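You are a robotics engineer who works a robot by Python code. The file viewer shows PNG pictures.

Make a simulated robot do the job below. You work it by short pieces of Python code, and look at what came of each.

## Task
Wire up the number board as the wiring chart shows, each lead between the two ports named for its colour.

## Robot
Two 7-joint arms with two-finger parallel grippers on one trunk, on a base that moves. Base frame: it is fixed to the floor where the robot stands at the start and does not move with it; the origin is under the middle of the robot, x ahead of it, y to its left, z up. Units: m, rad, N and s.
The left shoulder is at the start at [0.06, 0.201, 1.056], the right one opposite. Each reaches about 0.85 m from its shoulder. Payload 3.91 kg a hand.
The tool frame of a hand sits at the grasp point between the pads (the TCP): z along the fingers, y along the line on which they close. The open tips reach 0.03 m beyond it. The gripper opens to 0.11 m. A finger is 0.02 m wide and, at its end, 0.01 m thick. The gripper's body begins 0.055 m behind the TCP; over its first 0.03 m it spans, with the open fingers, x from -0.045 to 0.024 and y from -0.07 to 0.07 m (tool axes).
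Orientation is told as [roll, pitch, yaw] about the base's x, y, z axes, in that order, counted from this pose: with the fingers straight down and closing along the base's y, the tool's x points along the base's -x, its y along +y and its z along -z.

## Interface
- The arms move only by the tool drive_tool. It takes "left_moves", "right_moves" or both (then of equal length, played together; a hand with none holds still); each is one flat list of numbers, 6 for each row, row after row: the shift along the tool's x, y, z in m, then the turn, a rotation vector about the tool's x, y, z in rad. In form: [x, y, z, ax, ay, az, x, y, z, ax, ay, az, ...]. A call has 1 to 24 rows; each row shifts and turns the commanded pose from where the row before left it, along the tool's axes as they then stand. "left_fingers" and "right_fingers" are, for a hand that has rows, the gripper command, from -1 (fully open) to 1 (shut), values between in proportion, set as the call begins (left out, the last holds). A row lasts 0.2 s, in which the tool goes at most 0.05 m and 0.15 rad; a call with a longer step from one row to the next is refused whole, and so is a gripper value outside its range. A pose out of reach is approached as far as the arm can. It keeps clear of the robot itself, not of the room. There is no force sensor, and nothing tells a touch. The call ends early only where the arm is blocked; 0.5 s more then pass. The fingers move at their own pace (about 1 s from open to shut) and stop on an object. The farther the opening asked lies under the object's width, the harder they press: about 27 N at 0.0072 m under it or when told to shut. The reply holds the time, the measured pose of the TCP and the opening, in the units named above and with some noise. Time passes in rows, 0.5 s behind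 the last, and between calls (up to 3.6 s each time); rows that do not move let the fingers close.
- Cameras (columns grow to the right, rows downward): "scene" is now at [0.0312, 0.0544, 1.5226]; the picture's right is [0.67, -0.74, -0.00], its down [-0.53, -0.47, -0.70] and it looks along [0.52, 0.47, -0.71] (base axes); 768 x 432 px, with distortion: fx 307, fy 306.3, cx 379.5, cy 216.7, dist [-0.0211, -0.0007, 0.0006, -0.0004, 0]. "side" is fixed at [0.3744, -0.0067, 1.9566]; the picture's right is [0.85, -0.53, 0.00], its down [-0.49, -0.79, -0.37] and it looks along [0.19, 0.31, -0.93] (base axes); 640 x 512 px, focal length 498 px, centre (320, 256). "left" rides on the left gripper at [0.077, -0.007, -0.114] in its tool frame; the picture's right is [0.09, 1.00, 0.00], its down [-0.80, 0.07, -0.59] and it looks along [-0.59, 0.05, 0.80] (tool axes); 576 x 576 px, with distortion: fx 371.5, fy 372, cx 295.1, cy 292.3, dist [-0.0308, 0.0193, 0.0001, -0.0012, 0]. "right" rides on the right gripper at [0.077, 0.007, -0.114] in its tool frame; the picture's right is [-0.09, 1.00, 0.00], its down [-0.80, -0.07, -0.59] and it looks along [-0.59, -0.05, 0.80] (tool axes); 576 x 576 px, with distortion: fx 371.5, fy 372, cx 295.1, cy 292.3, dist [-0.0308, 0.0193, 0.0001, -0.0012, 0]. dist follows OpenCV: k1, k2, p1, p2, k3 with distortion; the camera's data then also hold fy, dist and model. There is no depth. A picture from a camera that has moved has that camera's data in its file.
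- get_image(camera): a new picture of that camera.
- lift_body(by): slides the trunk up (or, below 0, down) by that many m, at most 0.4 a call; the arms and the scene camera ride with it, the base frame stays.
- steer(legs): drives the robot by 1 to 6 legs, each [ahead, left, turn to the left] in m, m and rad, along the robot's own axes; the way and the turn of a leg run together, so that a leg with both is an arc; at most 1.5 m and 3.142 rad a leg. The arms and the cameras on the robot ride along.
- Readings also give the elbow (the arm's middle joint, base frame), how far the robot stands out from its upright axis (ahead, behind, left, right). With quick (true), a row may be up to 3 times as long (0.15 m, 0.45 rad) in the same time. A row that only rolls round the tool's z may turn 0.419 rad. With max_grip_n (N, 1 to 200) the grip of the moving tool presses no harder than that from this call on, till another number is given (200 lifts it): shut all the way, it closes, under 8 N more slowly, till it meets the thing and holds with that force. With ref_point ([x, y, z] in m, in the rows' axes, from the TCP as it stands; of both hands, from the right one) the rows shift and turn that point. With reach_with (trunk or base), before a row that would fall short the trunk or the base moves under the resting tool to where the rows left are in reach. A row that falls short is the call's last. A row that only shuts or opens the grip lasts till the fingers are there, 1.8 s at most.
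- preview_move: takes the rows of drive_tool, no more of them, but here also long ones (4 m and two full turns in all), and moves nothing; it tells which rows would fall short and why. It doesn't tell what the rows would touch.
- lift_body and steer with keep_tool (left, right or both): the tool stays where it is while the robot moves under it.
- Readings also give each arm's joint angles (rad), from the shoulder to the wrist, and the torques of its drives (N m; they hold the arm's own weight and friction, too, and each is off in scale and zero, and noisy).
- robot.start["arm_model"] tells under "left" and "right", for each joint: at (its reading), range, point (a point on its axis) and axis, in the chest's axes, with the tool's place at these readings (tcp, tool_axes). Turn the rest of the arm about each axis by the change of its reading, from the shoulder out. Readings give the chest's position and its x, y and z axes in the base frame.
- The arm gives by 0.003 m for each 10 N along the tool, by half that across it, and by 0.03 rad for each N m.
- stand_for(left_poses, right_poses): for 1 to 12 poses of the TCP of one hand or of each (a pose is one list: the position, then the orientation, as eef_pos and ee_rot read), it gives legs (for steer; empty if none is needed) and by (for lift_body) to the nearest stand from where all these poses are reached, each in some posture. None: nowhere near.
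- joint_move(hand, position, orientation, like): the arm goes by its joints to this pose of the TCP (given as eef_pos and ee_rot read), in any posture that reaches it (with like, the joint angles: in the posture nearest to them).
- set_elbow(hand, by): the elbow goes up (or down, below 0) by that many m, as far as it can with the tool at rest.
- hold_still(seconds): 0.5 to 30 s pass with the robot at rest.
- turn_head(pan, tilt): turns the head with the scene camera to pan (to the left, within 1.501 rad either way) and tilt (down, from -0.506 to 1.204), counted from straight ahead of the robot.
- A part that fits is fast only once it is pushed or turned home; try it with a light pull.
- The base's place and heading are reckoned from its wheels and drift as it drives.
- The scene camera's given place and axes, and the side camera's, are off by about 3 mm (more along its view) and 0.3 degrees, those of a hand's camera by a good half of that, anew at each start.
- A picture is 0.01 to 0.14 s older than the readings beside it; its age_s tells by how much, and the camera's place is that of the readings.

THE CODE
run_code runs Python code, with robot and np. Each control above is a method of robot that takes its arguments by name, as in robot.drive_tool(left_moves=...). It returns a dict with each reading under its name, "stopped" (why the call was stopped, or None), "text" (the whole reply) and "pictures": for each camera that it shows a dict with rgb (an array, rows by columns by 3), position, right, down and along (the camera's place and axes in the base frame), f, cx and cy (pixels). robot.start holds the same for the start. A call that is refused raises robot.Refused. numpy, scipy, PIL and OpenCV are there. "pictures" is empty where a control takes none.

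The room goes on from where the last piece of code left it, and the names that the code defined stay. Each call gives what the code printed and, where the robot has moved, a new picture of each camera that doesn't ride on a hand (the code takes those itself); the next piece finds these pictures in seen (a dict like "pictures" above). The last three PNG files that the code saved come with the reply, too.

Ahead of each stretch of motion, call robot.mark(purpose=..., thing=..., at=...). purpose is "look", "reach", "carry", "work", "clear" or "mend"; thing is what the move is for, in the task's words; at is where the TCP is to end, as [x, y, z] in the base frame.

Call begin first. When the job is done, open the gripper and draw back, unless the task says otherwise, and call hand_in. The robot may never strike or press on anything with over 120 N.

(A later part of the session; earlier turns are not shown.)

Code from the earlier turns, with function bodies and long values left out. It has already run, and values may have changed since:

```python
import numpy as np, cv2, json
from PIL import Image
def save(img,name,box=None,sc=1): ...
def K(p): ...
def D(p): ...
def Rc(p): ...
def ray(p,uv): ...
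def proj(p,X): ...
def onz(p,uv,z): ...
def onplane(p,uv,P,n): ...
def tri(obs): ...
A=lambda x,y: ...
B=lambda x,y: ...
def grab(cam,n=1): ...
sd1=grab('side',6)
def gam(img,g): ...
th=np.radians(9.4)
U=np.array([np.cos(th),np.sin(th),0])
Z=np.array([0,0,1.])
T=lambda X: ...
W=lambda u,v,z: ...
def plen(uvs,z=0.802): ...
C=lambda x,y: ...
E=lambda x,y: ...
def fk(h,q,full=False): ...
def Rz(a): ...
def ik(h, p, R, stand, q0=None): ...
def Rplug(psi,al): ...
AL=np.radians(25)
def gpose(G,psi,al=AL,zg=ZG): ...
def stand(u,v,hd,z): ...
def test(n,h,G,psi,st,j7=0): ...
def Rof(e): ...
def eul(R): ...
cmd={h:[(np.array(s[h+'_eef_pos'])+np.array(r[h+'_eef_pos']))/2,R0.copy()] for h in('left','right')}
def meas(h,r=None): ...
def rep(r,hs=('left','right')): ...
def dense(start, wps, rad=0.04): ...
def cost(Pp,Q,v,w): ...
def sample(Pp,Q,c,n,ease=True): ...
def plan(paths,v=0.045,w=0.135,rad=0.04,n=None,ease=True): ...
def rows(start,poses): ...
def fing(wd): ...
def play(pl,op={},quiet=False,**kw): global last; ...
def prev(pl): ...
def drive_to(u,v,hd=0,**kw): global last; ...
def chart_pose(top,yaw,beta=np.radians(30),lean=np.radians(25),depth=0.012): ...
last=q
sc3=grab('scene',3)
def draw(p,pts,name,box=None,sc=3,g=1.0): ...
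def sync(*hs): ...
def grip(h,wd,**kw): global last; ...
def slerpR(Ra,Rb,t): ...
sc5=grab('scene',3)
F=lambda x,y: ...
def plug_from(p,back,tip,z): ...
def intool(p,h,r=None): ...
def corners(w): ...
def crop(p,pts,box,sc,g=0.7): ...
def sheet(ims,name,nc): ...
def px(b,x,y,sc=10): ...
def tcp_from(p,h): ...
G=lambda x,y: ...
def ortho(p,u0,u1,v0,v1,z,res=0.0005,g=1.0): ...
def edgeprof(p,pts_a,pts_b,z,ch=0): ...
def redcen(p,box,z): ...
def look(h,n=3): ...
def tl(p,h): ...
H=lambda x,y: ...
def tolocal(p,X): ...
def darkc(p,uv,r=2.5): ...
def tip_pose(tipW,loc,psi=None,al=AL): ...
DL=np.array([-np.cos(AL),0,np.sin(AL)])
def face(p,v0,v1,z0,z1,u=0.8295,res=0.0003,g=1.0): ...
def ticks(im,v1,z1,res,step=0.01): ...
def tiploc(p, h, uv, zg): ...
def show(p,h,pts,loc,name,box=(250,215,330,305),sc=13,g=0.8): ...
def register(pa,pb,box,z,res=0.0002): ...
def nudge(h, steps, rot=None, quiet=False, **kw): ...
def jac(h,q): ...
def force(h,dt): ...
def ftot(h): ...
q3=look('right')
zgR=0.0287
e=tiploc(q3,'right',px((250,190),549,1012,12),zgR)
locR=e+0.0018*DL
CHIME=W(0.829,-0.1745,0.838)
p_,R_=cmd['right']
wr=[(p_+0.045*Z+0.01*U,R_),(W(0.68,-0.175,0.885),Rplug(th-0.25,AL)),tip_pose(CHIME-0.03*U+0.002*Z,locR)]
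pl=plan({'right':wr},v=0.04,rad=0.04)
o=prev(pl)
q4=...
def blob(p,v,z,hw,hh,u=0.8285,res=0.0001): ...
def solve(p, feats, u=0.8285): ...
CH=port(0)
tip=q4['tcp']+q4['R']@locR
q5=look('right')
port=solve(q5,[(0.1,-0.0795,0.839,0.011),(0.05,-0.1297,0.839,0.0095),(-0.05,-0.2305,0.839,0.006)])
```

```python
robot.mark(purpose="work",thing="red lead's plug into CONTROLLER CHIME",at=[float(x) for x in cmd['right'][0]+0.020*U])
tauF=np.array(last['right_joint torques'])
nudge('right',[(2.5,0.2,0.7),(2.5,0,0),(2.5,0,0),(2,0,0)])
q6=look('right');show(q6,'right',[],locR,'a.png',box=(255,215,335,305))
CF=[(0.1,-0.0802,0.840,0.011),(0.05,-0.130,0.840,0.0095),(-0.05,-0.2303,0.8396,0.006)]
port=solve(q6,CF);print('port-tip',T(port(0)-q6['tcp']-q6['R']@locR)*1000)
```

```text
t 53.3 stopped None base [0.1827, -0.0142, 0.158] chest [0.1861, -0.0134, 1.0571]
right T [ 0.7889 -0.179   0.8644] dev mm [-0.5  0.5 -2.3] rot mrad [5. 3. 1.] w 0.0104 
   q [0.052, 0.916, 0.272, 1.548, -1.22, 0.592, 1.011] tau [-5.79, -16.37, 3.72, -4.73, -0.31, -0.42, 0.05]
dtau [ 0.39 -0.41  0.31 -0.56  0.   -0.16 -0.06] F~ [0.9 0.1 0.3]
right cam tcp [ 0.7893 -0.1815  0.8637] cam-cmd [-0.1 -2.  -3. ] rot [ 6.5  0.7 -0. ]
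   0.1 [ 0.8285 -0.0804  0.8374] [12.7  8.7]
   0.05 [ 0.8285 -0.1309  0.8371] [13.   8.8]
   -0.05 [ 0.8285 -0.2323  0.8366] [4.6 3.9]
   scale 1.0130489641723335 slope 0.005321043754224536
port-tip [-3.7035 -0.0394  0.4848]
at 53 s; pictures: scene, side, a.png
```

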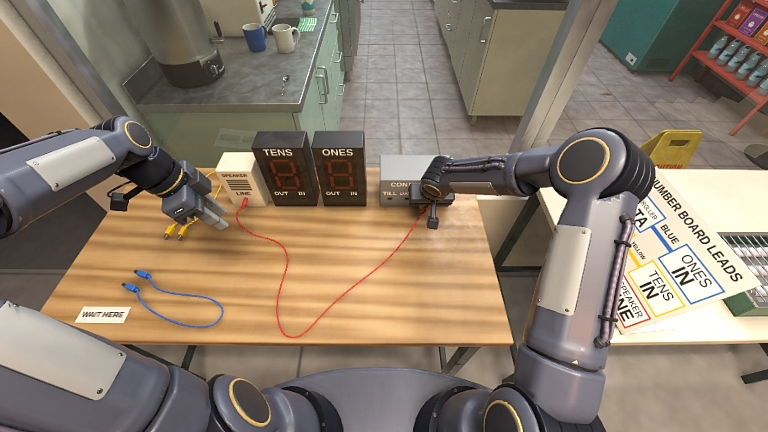

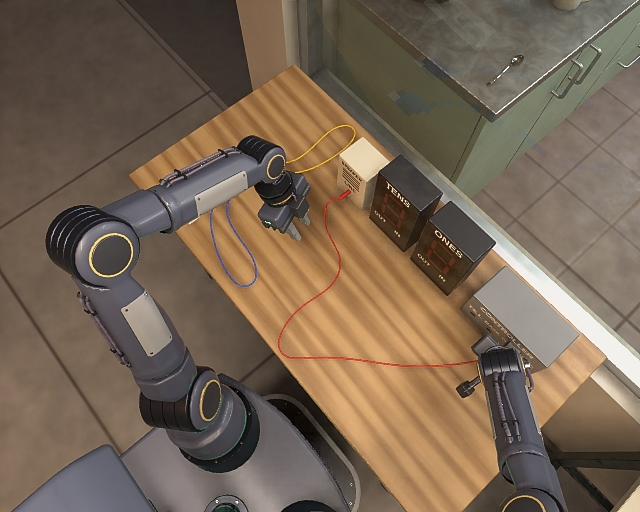

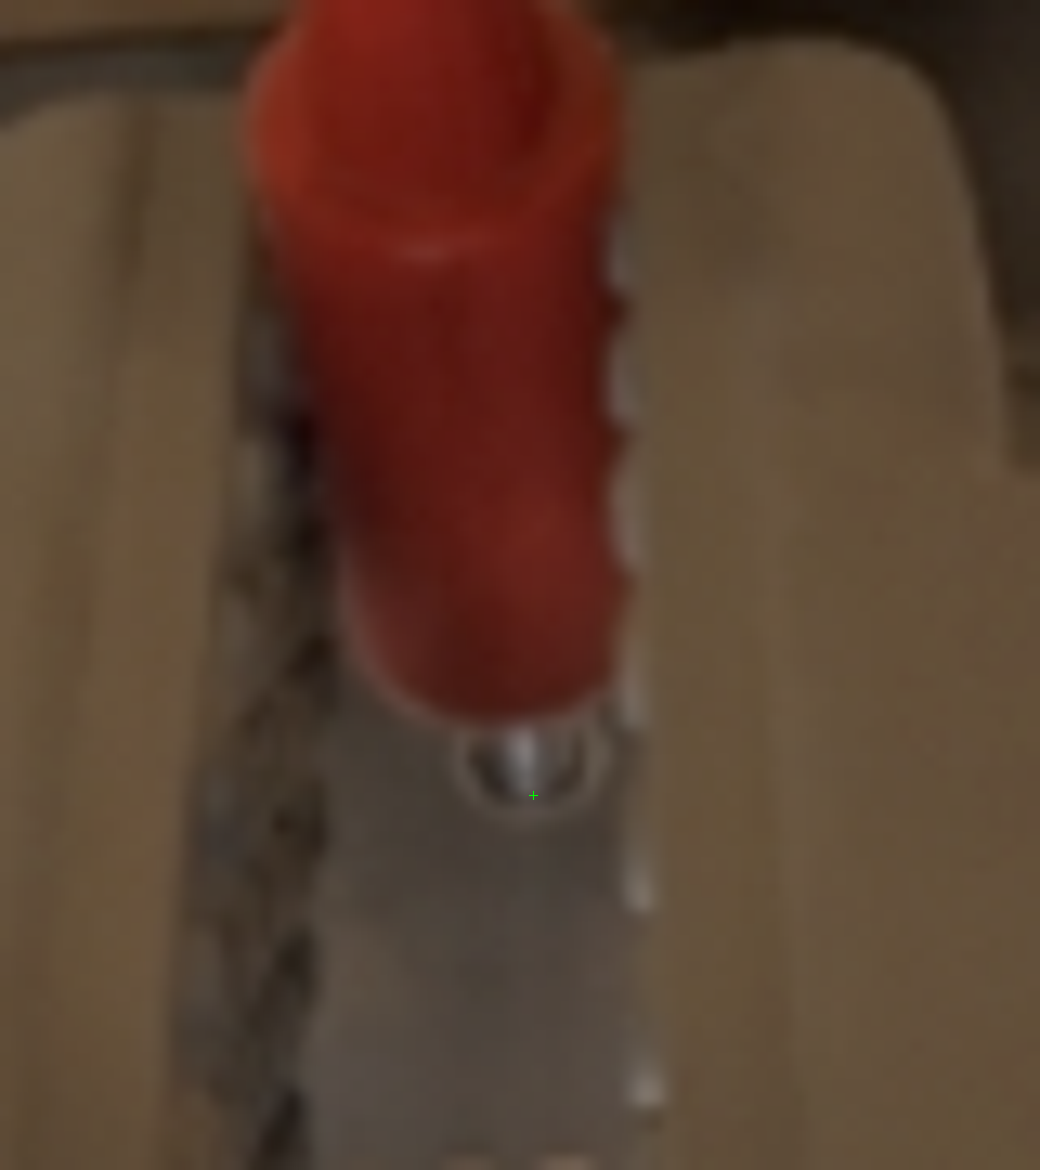

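```python
nudge('right',[(3,0,0.2),(3,0,0),(3,0,0),(3,0,0),(2.5,0,0),(2,0,0),(1.5,0,0)]);print('F total',ftot('right'))
q7=look('right');show(q7,'right',[],locR,'a.png',box=(255,215,335,305))
port=solve(q7,CF);print('port-tip',T(port(0)-q7['tcp']-q7['R']@locR)*1000)
sheet([ticks(face(p,-0.27,-0.03,0.795,0.875,u=0.8285,res=0.0002,g=0.7),-0.03,0.875,0.0002) for p in(q6,q7)],'b.png',1)
```

```text
t 54.8 stopped None base [0.1826, -0.0142, 0.158] chest [0.1837, -0.0131, 1.0577]
right T [ 0.7994 -0.178   0.866 ] dev mm [-8.   1.5 -0.9] rot mrad [ 3. 15. -1.] w 0.0104 
   q [0.063, 0.948, 0.297, 1.478, -1.173, 0.634, 0.937] tau [-5.89, -18.86, 3.99, -10.44, -1.25, -2.48, 0.02]
dtau [-0.1  -2.49  0.27 -5.71 -0.94 -2.06 -0.03] F~ [14.5  1.1 -1.5]
F total [15.4  1.1 -1.2]
right cam tcp [ 0.8017 -0.18    0.8646] cam-cmd [-5.7 -0.4 -2.3] rot [ 3.5 16.5 -0.3]
   0.1 [ 0.8285 -0.079   0.8381] [12.8  8.8]
   0.05 [ 0.8285 -0.1294  0.8379] [12.8  8.8]
   -0.05 [ 0.8285 -0.2307  0.8373] [4.2 3.9]
   scale 1.01122545734427 slope 0.005285619186328549
port-tip [-15.2695   0.0227   0.782 ]
at 55 s; pictures: scene, side, a.png, b.png
```

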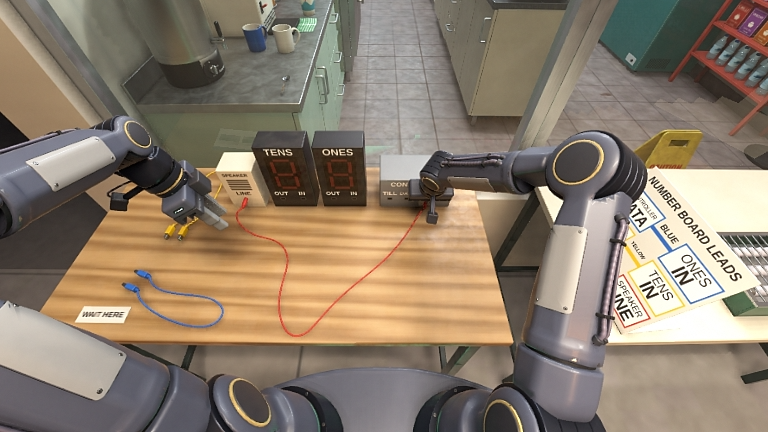

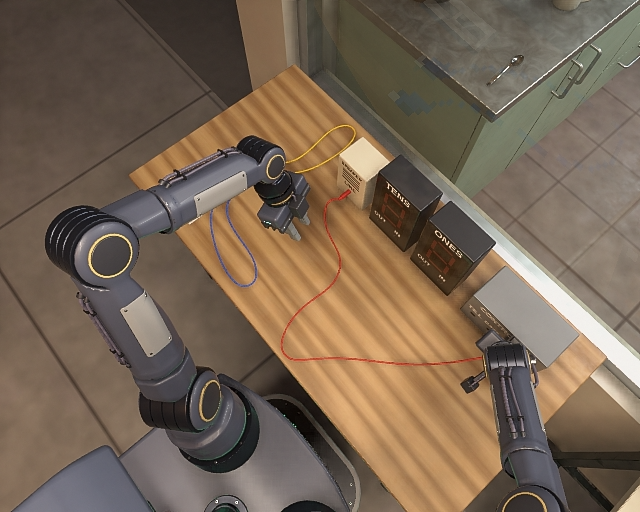

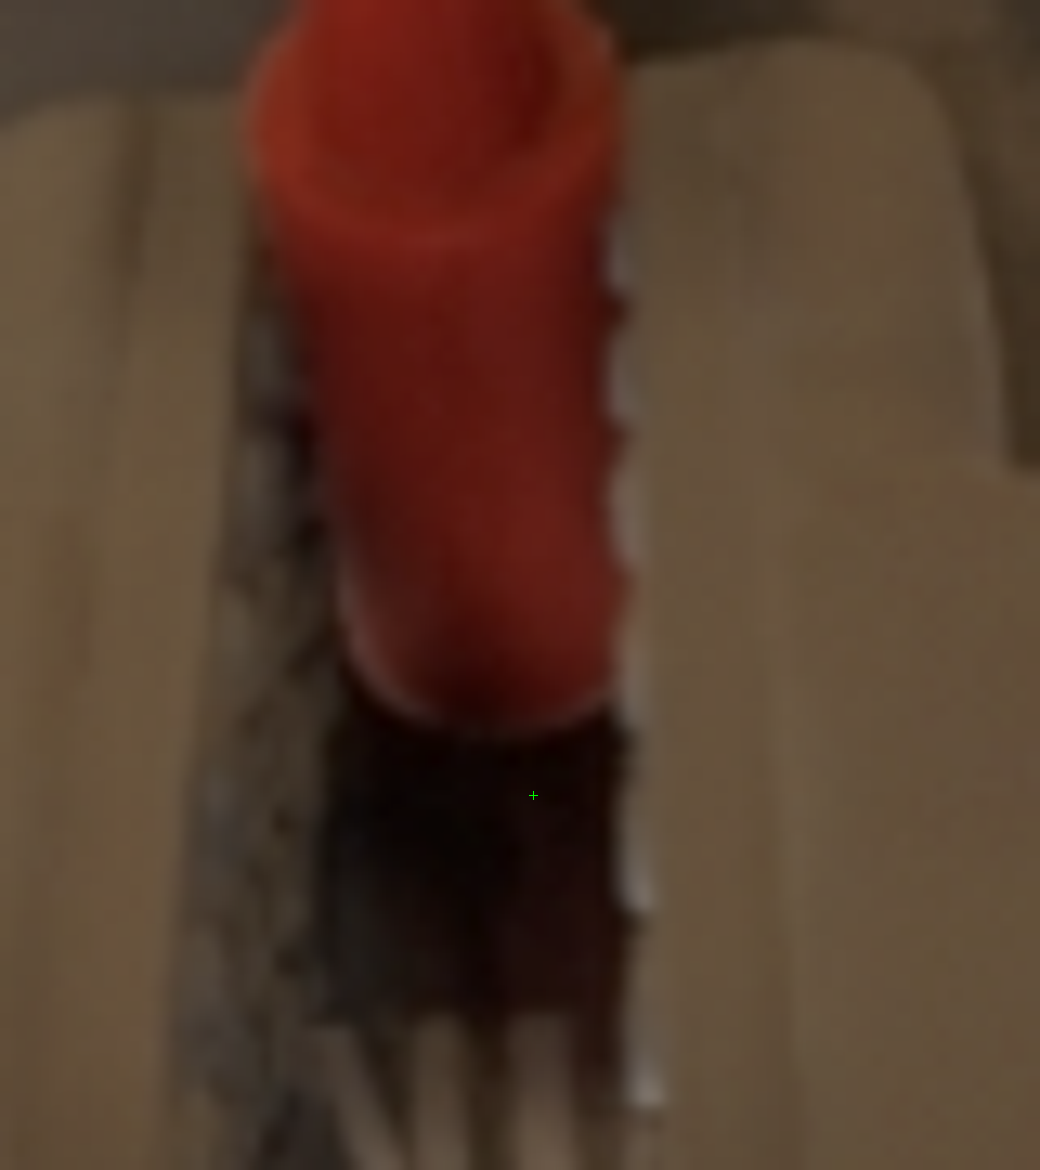

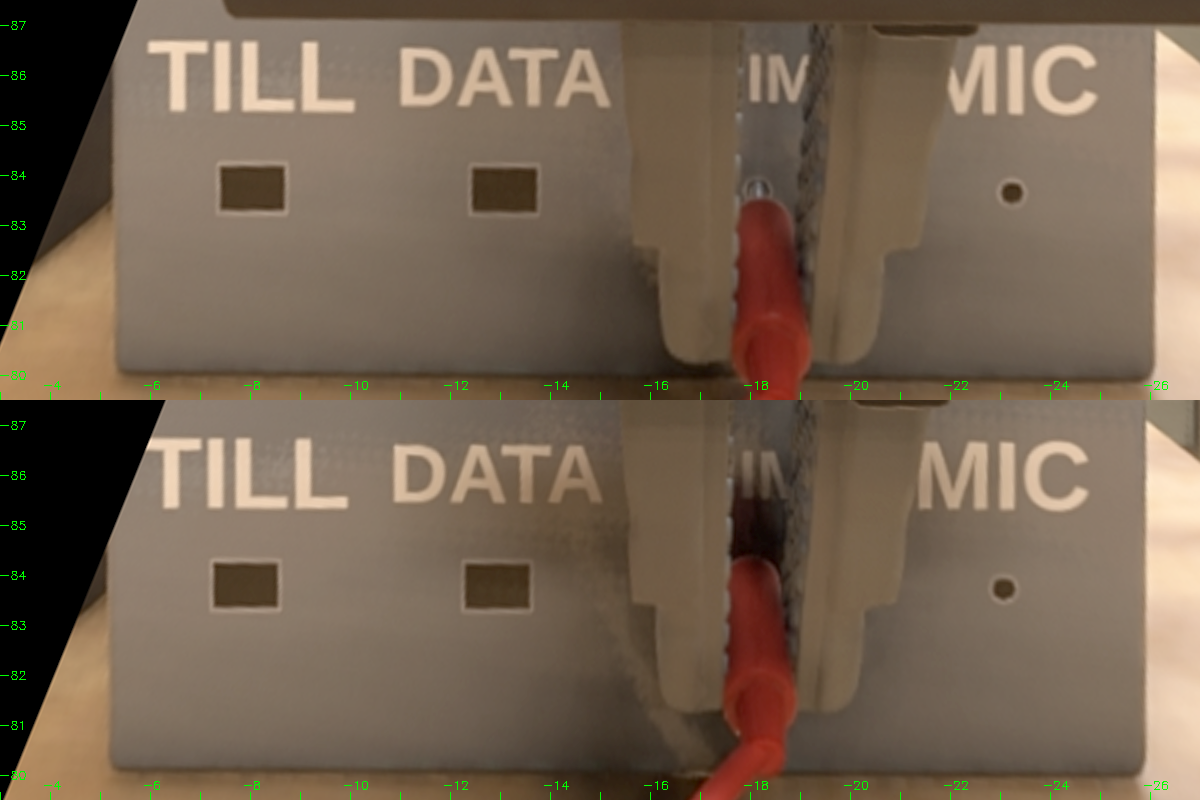

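```python
nudge('right',[(-3.5,0,0),(-3,0,0),(-1.8,0,0)]);print('F total',ftot('right'))
q8=look('right')
port=solve(q8,CF);print('port-tip',T(port(0)-q8['tcp']-q8['R']@locR)*1000)
sheet([ticks(face(p,-0.27,-0.03,0.795,0.875,u=0.8285,res=0.0002,g=0.7),-0.03,0.875,0.0002) for p in(q7,q8)],'b.png',1)
```

```text
t 55.7 stopped None base [0.1829, -0.0141, 0.158] chest [0.1862, -0.0118, 1.0575]
right T [ 0.7989 -0.1783  0.8658] dev mm [-0.2  1.3 -1.1] rot mrad [9. 2. 7.] w 0.0104 
   q [0.059, 0.937, 0.283, 1.501, -1.194, 0.606, 0.963] tau [-6.07, -18.46, 3.0, -4.04, -0.33, 0.22, 0.09]
dtau [-0.18  0.4  -0.99  6.4   0.92  2.7   0.07] F~ [-19.8  -3.4   6.4]
F total [-4.  -2.1  5. ]
right cam tcp [ 0.8013 -0.1799  0.8653] cam-cmd [ 2.2 -0.4 -1.5] rot [8.9 1.9 3.9]
   0.1 [ 0.8285 -0.0787  0.8391] [12.7  8.8]
   0.05 [ 0.8285 -0.1291  0.8389] [13.   8.9]
   -0.05 [ 0.8285 -0.2303  0.8381] [4.1 3.9]
   scale 1.011159270628731 slope 0.007051829459005784
port-tip [-15.2091  -0.0024   0.3432]
at 56 s; pictures: scene, side, b.png
```

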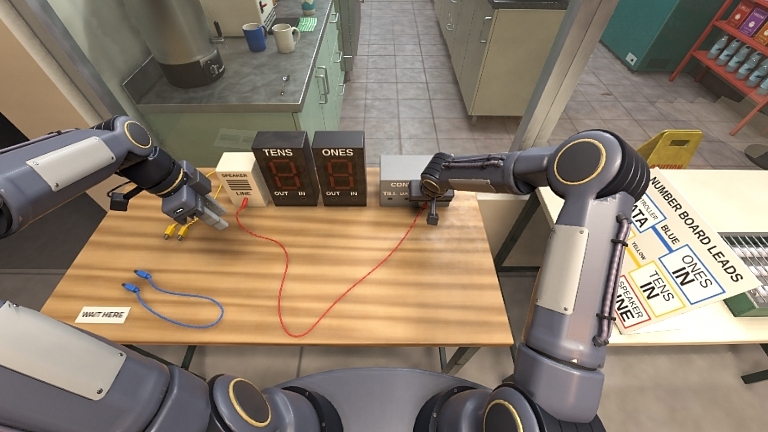

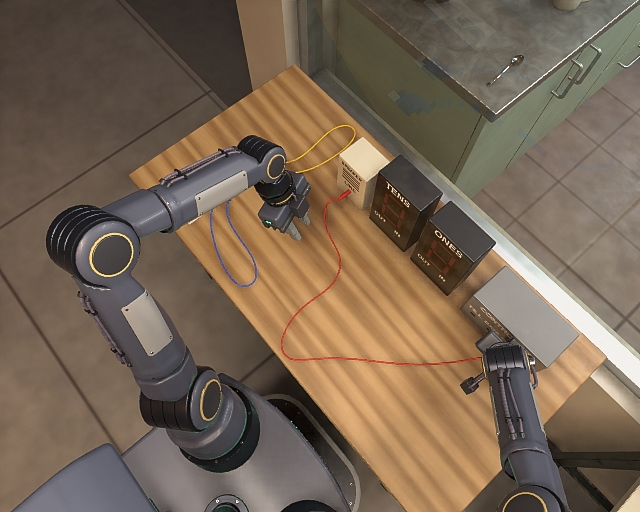

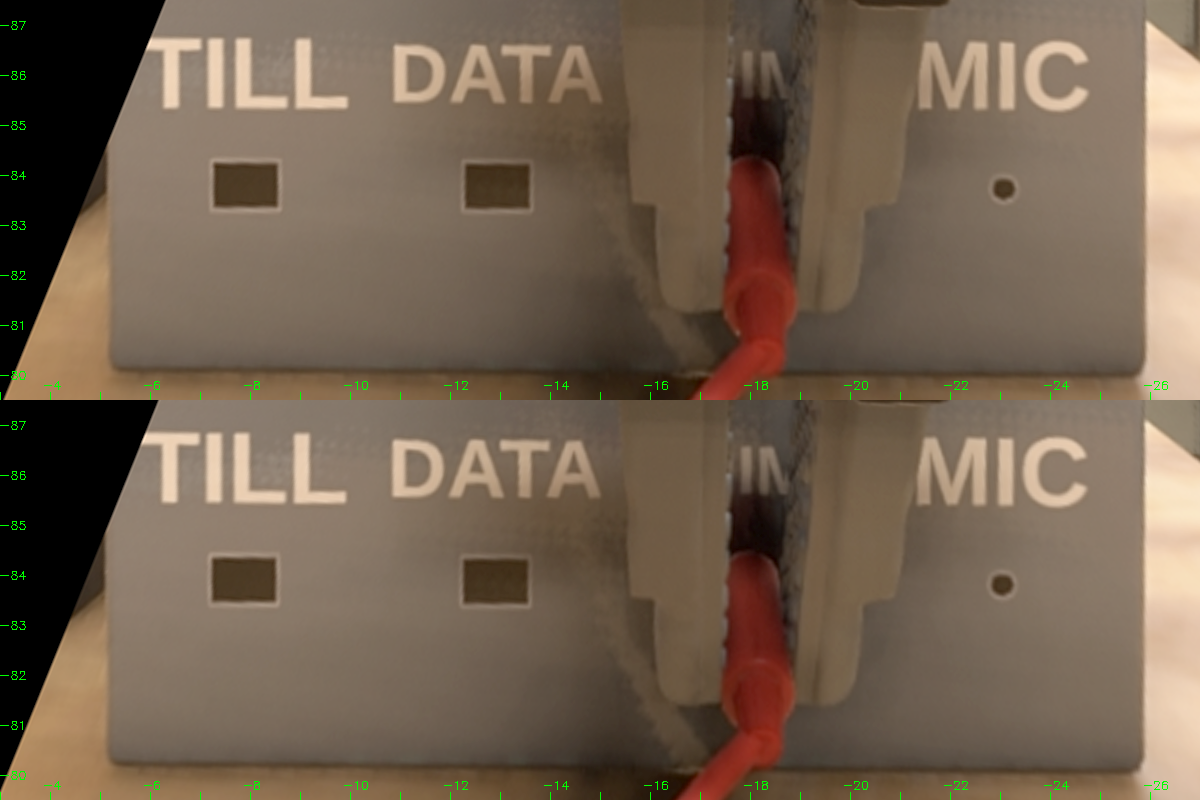

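```python
B1=plug_from(sc3,F(101,677),F(62,660),0.807);B2=plug_from(sc3,F(148,621),F(110,607),0.807)
cS=lambda x,y:px((190,140),x,y,11)
B1s=plug_from(sd1,cS(256,685),cS(222,585),0.812);B2s=plug_from(sd1,cS(415,625),cS(381,525),0.812)
for a,b,ps_ in(B1,B2,B1s,B2s): print(T(a),T(b),np.degrees(ps_-th),np.linalg.norm(b-a))
for st in[(0.19,0.19,0,1.058),(0.19,0.21,0,1.058)]:
    S=stand(*st);print(st)
    test('b2','right',(0.597,0.57,0.807),70,S);test('b1','left',(0.558,0.583,0.807),70,S)
    test('o_in','left',(0.812,0.027,0.837),0,S);test('data','right',(0.812,-0.127,0.837),0,S)
draw(sc3,[],'a.png',(112,260,172,305),20);draw(sd1,[],'b.png',(198,176,242,216),25)
```

```text
[0.5576 0.5679 0.807 ] [0.5691 0.5988 0.807 ] 69.53225381434241 0.0330305519410476
[0.5966 0.5558 0.807 ] [0.6068 0.5858 0.807 ] 71.34489225554192 0.03167144744384186
[0.5545 0.5666 0.812 ] [0.5643 0.5933 0.812 ] 69.77824533522144 0.0284137931219423
[0.5922 0.5547 0.812 ] [0.6024 0.5814 0.812 ] 69.17630804195916 0.02855935472207616
(0.19, 0.19, 0, 1.058)
b2 right [-0.94  1.49  0.05  0.92 -0.22  0.61 -0.14] err 0.0000 0.000 margin 0.57
b1 left [ 0.39  0.56  0.02  2.2  -1.72  0.64  2.41] err 0.0000 0.000 margin 0.45
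o_in left [-0.69  1.39 -0.15  0.87 -0.55  0.81  0.96] err 0.0000 0.000 margin 0.67
data right [ 0.16  0.8  -0.11  1.49 -0.37  0.37  0.02] err 0.0000 0.000 margin 1.16
(0.19, 0.21, 0, 1.058)
b2 right [-0.91  1.43  0.05  1.03 -0.24  0.55 -0.13] err 0.0000 0.000 margin 0.63
b1 left [ 0.33  0.57  0.02  2.22 -1.71  0.67  2.47] err 0.0000 0.000 margin 0.43
o_in left [-0.71  1.44 -0.14  0.77 -0.53  0.87  0.96] err 0.0000 0.000 margin 0.62
data right [ 0.21  0.8  -0.09  1.47 -0.34  0.38 -0.05] err 0.0000 0.000 margin 1.19
at 56 s; pictures: a.png, b.png
```

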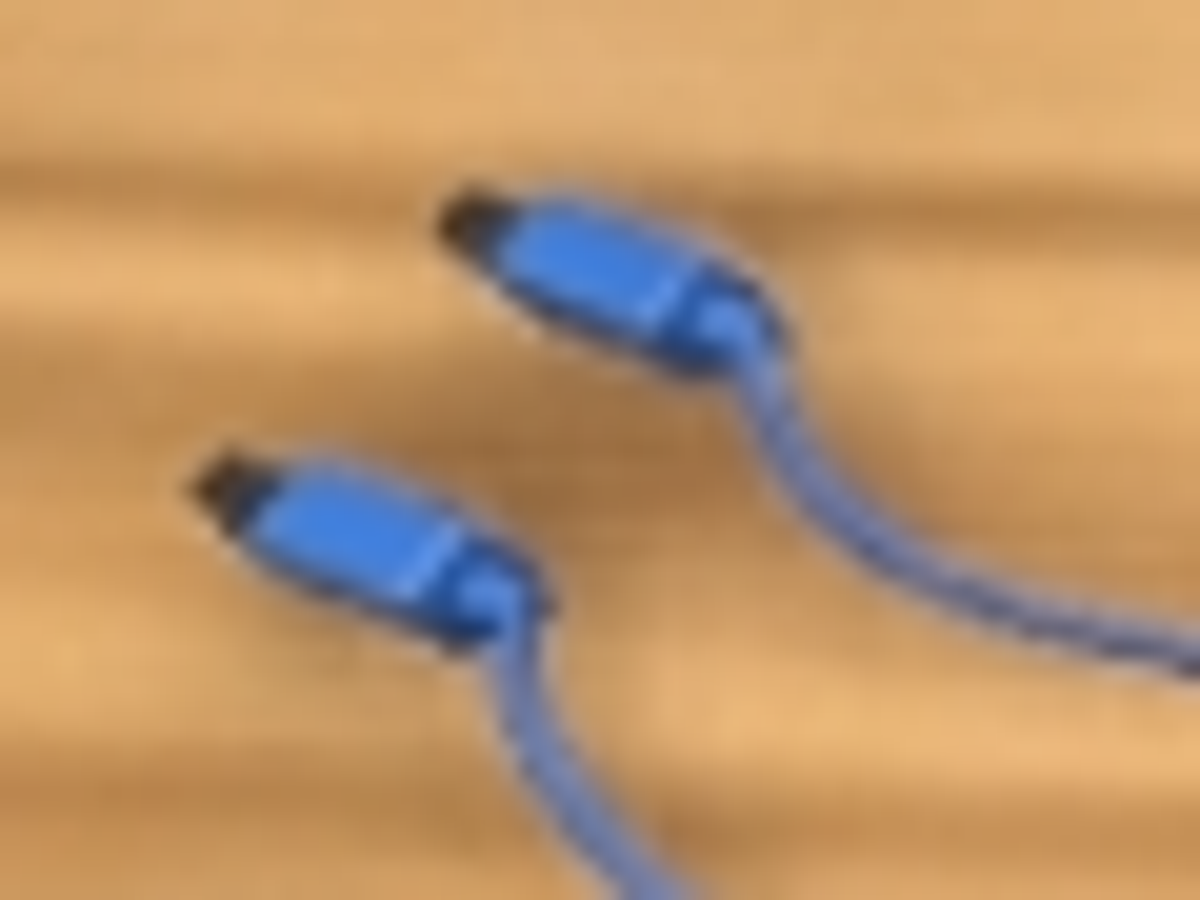

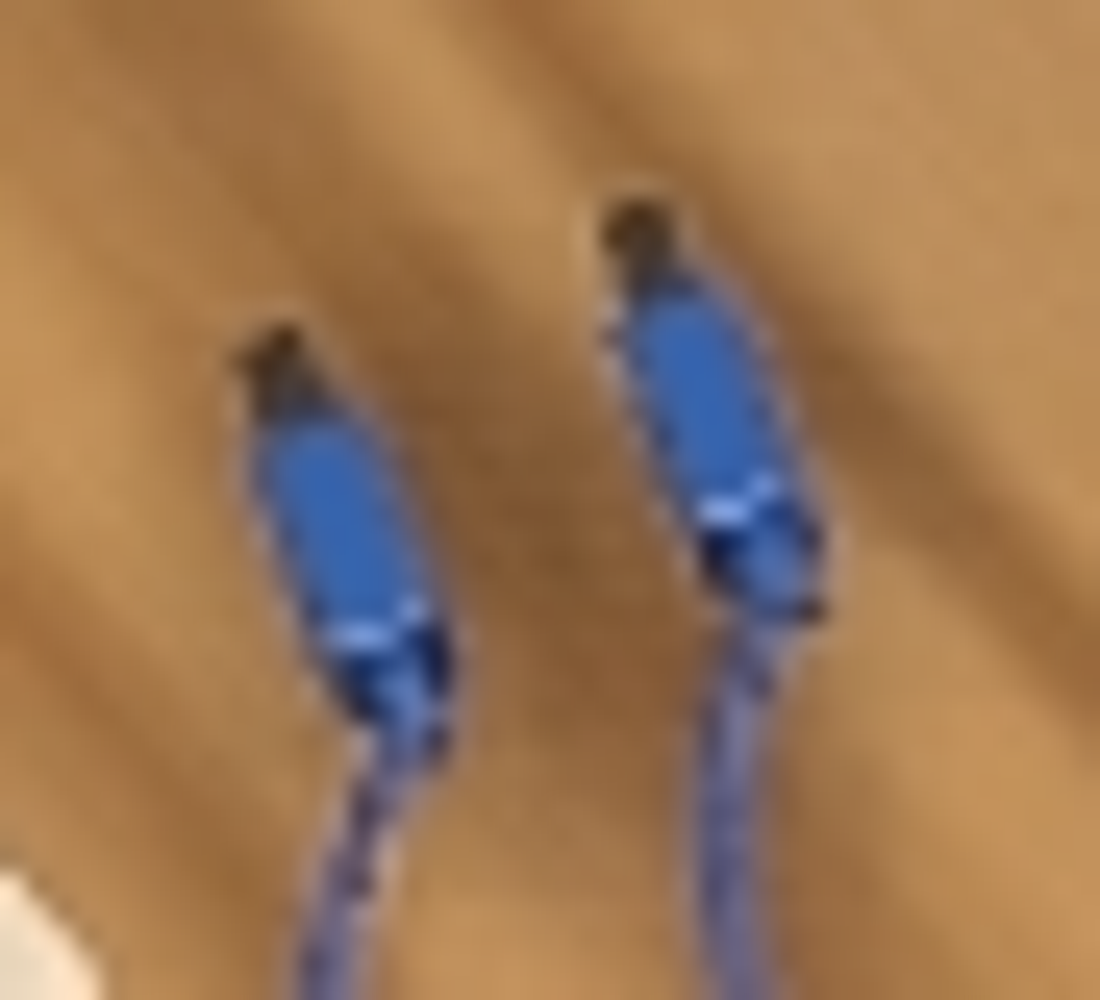

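```python
robot.mark(purpose="clear",thing="red lead's plug in CONTROLLER CHIME",at=[float(x) for x in W(0.72,-0.17,0.93)])
grip('right',0.034)
q9=look('right');draw(q9,[],'b.png',(210,150,390,330),6)
Gb2=W(0.599,0.570,0.807);Gb1=W(0.561,0.582,0.807);psb=th+np.radians(70)
pg,Rg=gpose(Gb2,psb)
off=W(0.01,0.24,0)
sync()
p_,R_=cmd['right']
wr=[(p_-0.05*R_[:,2]-0.02*U,R_),(W(0.64,0.03,0.99),Rplug(th+0.55,AL)),(pg-0.09*Rg[:,2]-off,Rg)]
wl=[(W(0.56,0.57,1.02),Rplug(th+0.5,0.3))]
pl=plan({'left':wl,'right':wr},v=0.042,rad=0.04);o=prev(pl)
if 'every row' in o['text']:
    robot.mark(purpose="reach",thing="blue lead, first plug",at=[float(x) for x in pg])
    play(pl);drive_to(0.19,0.20)
    q10=look('right');draw(q10,[Gb2,Gb1],'a.png',None,2)
```

```text
t 56.5 stopped None base [0.1826, -0.0142, 0.158] chest [0.1857, -0.0114, 1.0574]
right T [ 0.7981 -0.1797  0.8681] dev mm [-1.  -0.1  1.2] rot mrad [7. 2. 4.] w 0.0345 
   q [0.061, 0.932, 0.284, 1.504, -1.192, 0.607, 0.96] tau [-6.56, -16.16, 3.51, -4.5, -0.24, -0.23, 0.09]
right cam tcp [ 0.8005 -0.1817  0.8669] cam-cmd [ 1.4 -2.1  0.1] rot [6.4 1.2 2.4]
15 rows: every row is in reach
t 60.7 stopped None base [0.1827, -0.0142, 0.158] chest [0.1852, -0.012, 1.0583]
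left T [0.5608 0.5699 1.023 ] dev mm [ 0.8 -0.1  3. ] rot mrad [-1.  2. -7.] w 0.0296 
   q [0.909, 0.283, 0.07, 1.421, -0.164, 0.897, -0.332] tau [-2.34, -15.12, 1.49, -7.48, 0.22, -0.1, 0.02]
right T [0.5701 0.2824 0.9072] dev mm [-1.9 -0.8 -6.7] rot mrad [-4. -1. -4.] w 0.0345 
   q [-0.602, 1.353, 0.698, 1.19, -1.107, 0.84, 0.332] tau [-4.87, -18.81, 5.15, -4.0, -0.12, -0.44, 0.04]
t 62.6 stopped None base [0.1543, 0.2392, 0.169] chest [0.1569, 0.2416, 1.0578]
left T [0.568  0.8274 1.0235] dev mm [ 1.4 -1.4  3.5] rot mrad [  1.   0. -11.] w 0.0296 
   q [0.908, 0.281, 0.07, 1.424, -0.166, 0.895, -0.33] tau [-1.59, -13.97, 1.35, -7.42, 0.28, -0.26, -0.03]
right T [0.5816 0.539  0.9074] dev mm [-0.  -3.  -6.5] rot mrad [-1. -1. -4.] w 0.0345 
   q [-0.6, 1.353, 0.696, 1.194, -1.108, 0.838, 0.333] tau [-5.66, -17.71, 4.99, -4.2, -0.16, -0.53, 0.03]
right cam tcp [0.5831 0.5418 0.9076] cam-cmd [ 1.4 -0.2 -6.3] rot [-1.6 -1.2 -7. ]
at 63 s; pictures: scene, side, b.png, a.png
```

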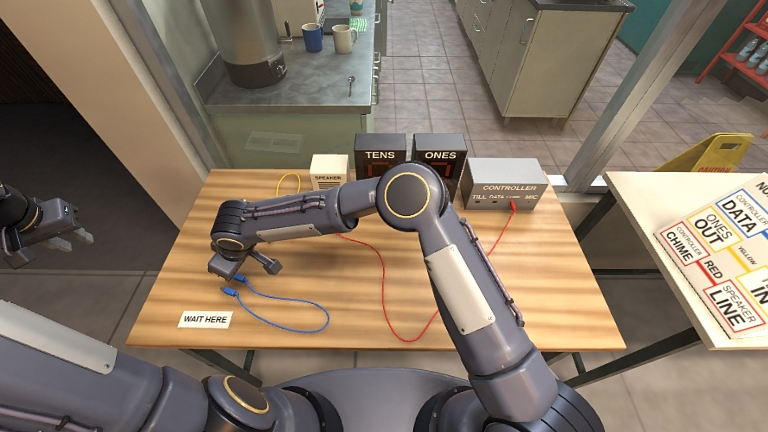

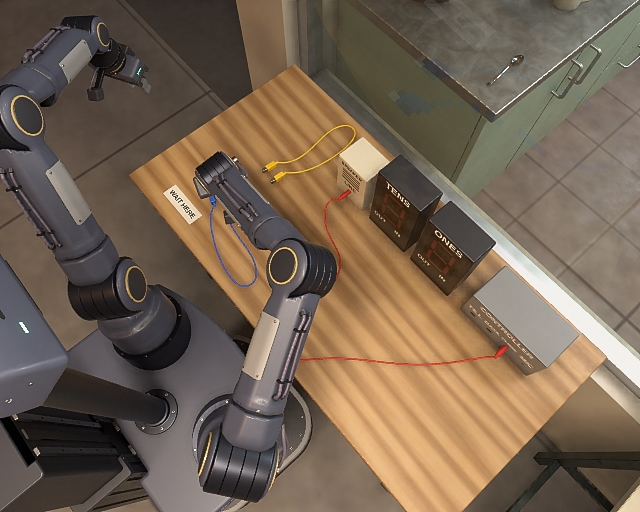

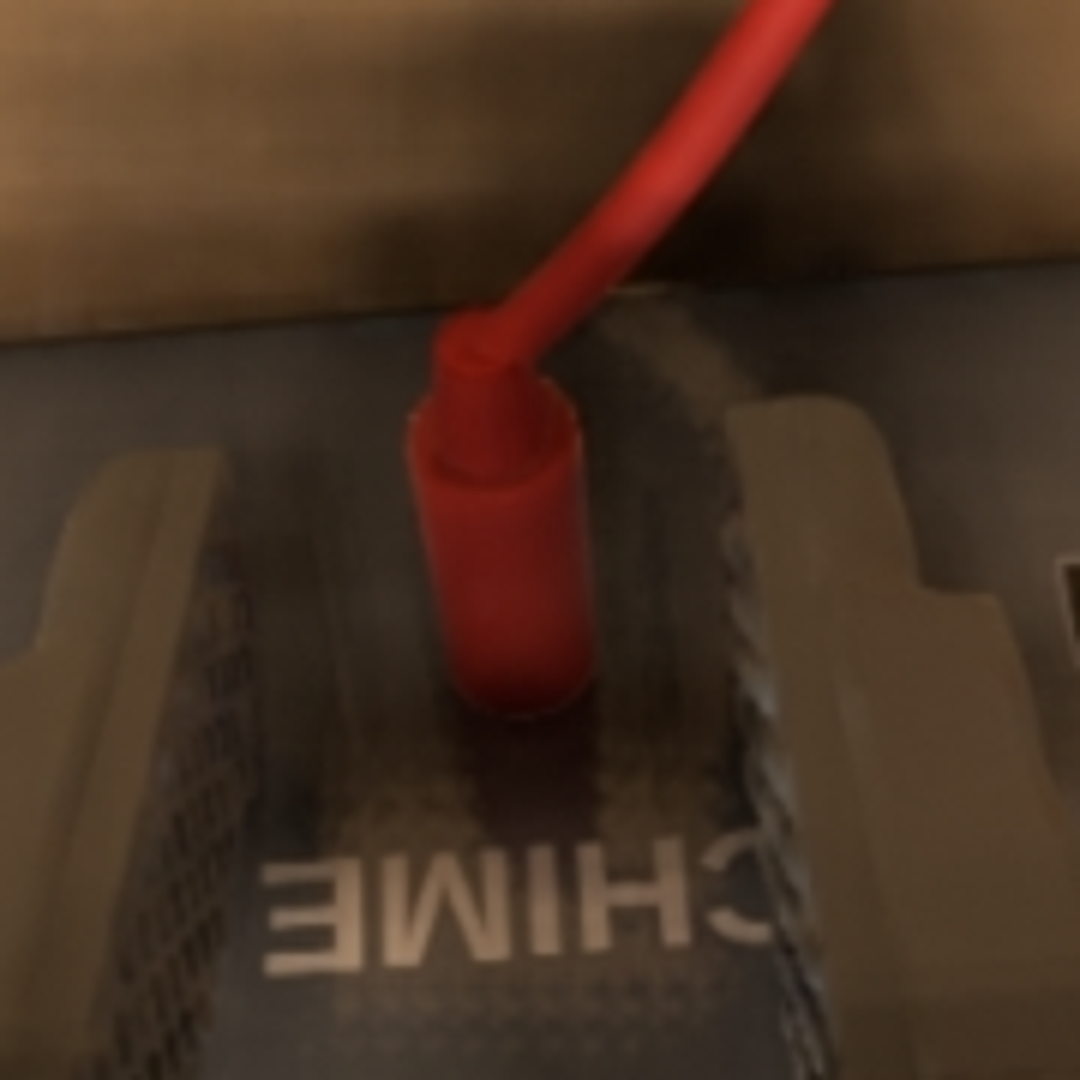

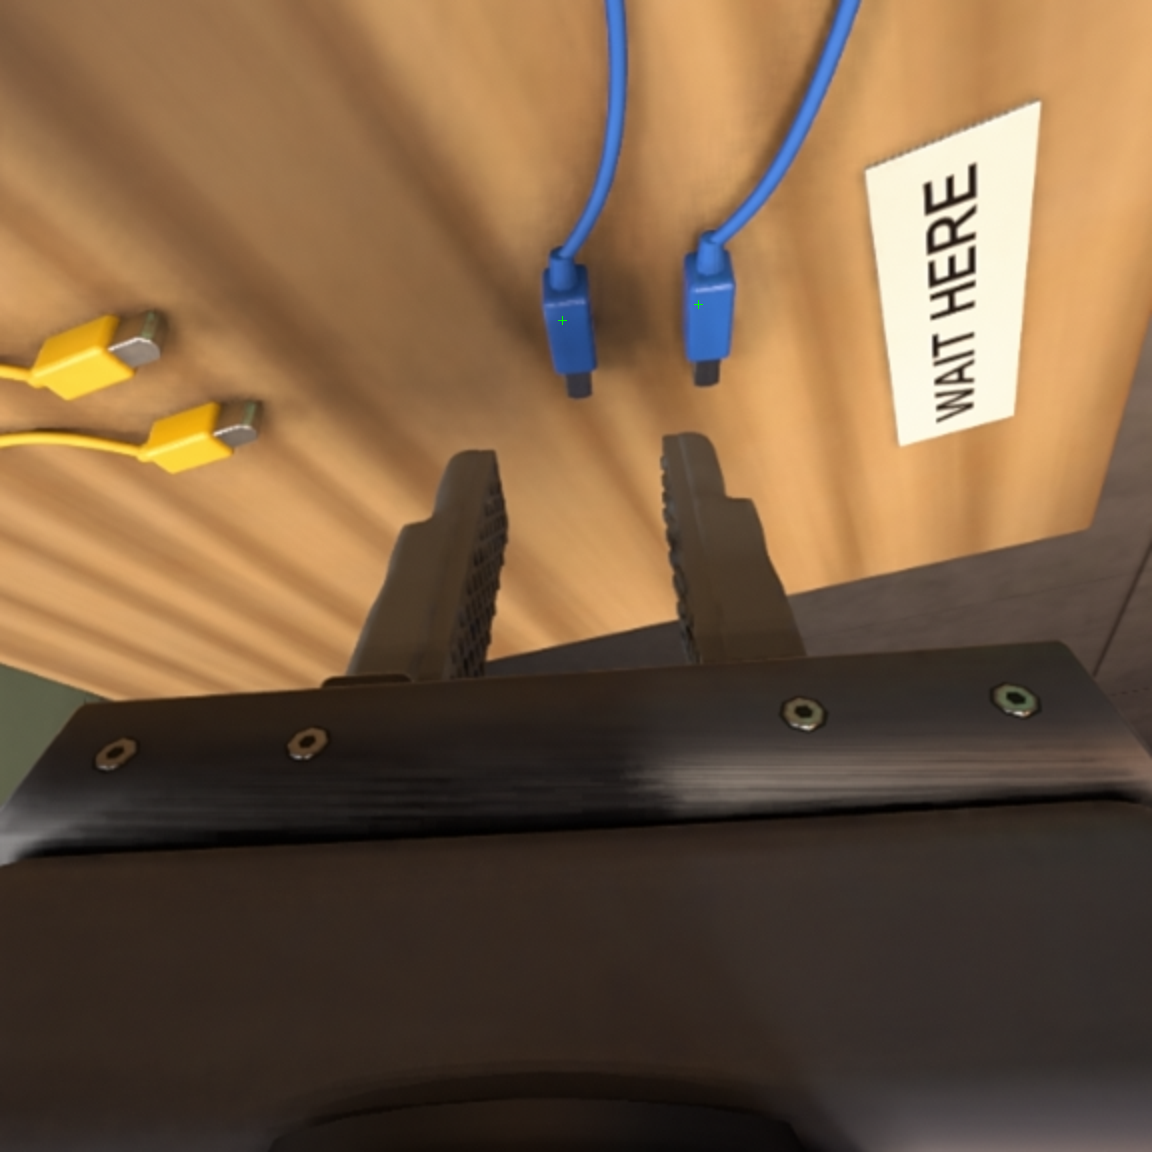

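```python
q10=look('right',6)
draw(q10,[],'a.png',(258,105,378,210),11,0.8);draw(q10,[],'b.png',(5,145,145,245),10,0.9)
Image.fromarray(ortho(q10,0.535,0.635,0.54,0.64,0.816,0.0001)).save('c.png')
```

```text
right cam tcp [0.5831 0.5418 0.9076] cam-cmd [ 1.4 -0.2 -6.3] rot [-1.6 -1.2 -7. ]
at 63 s; pictures: a.png, b.png, c.png
```

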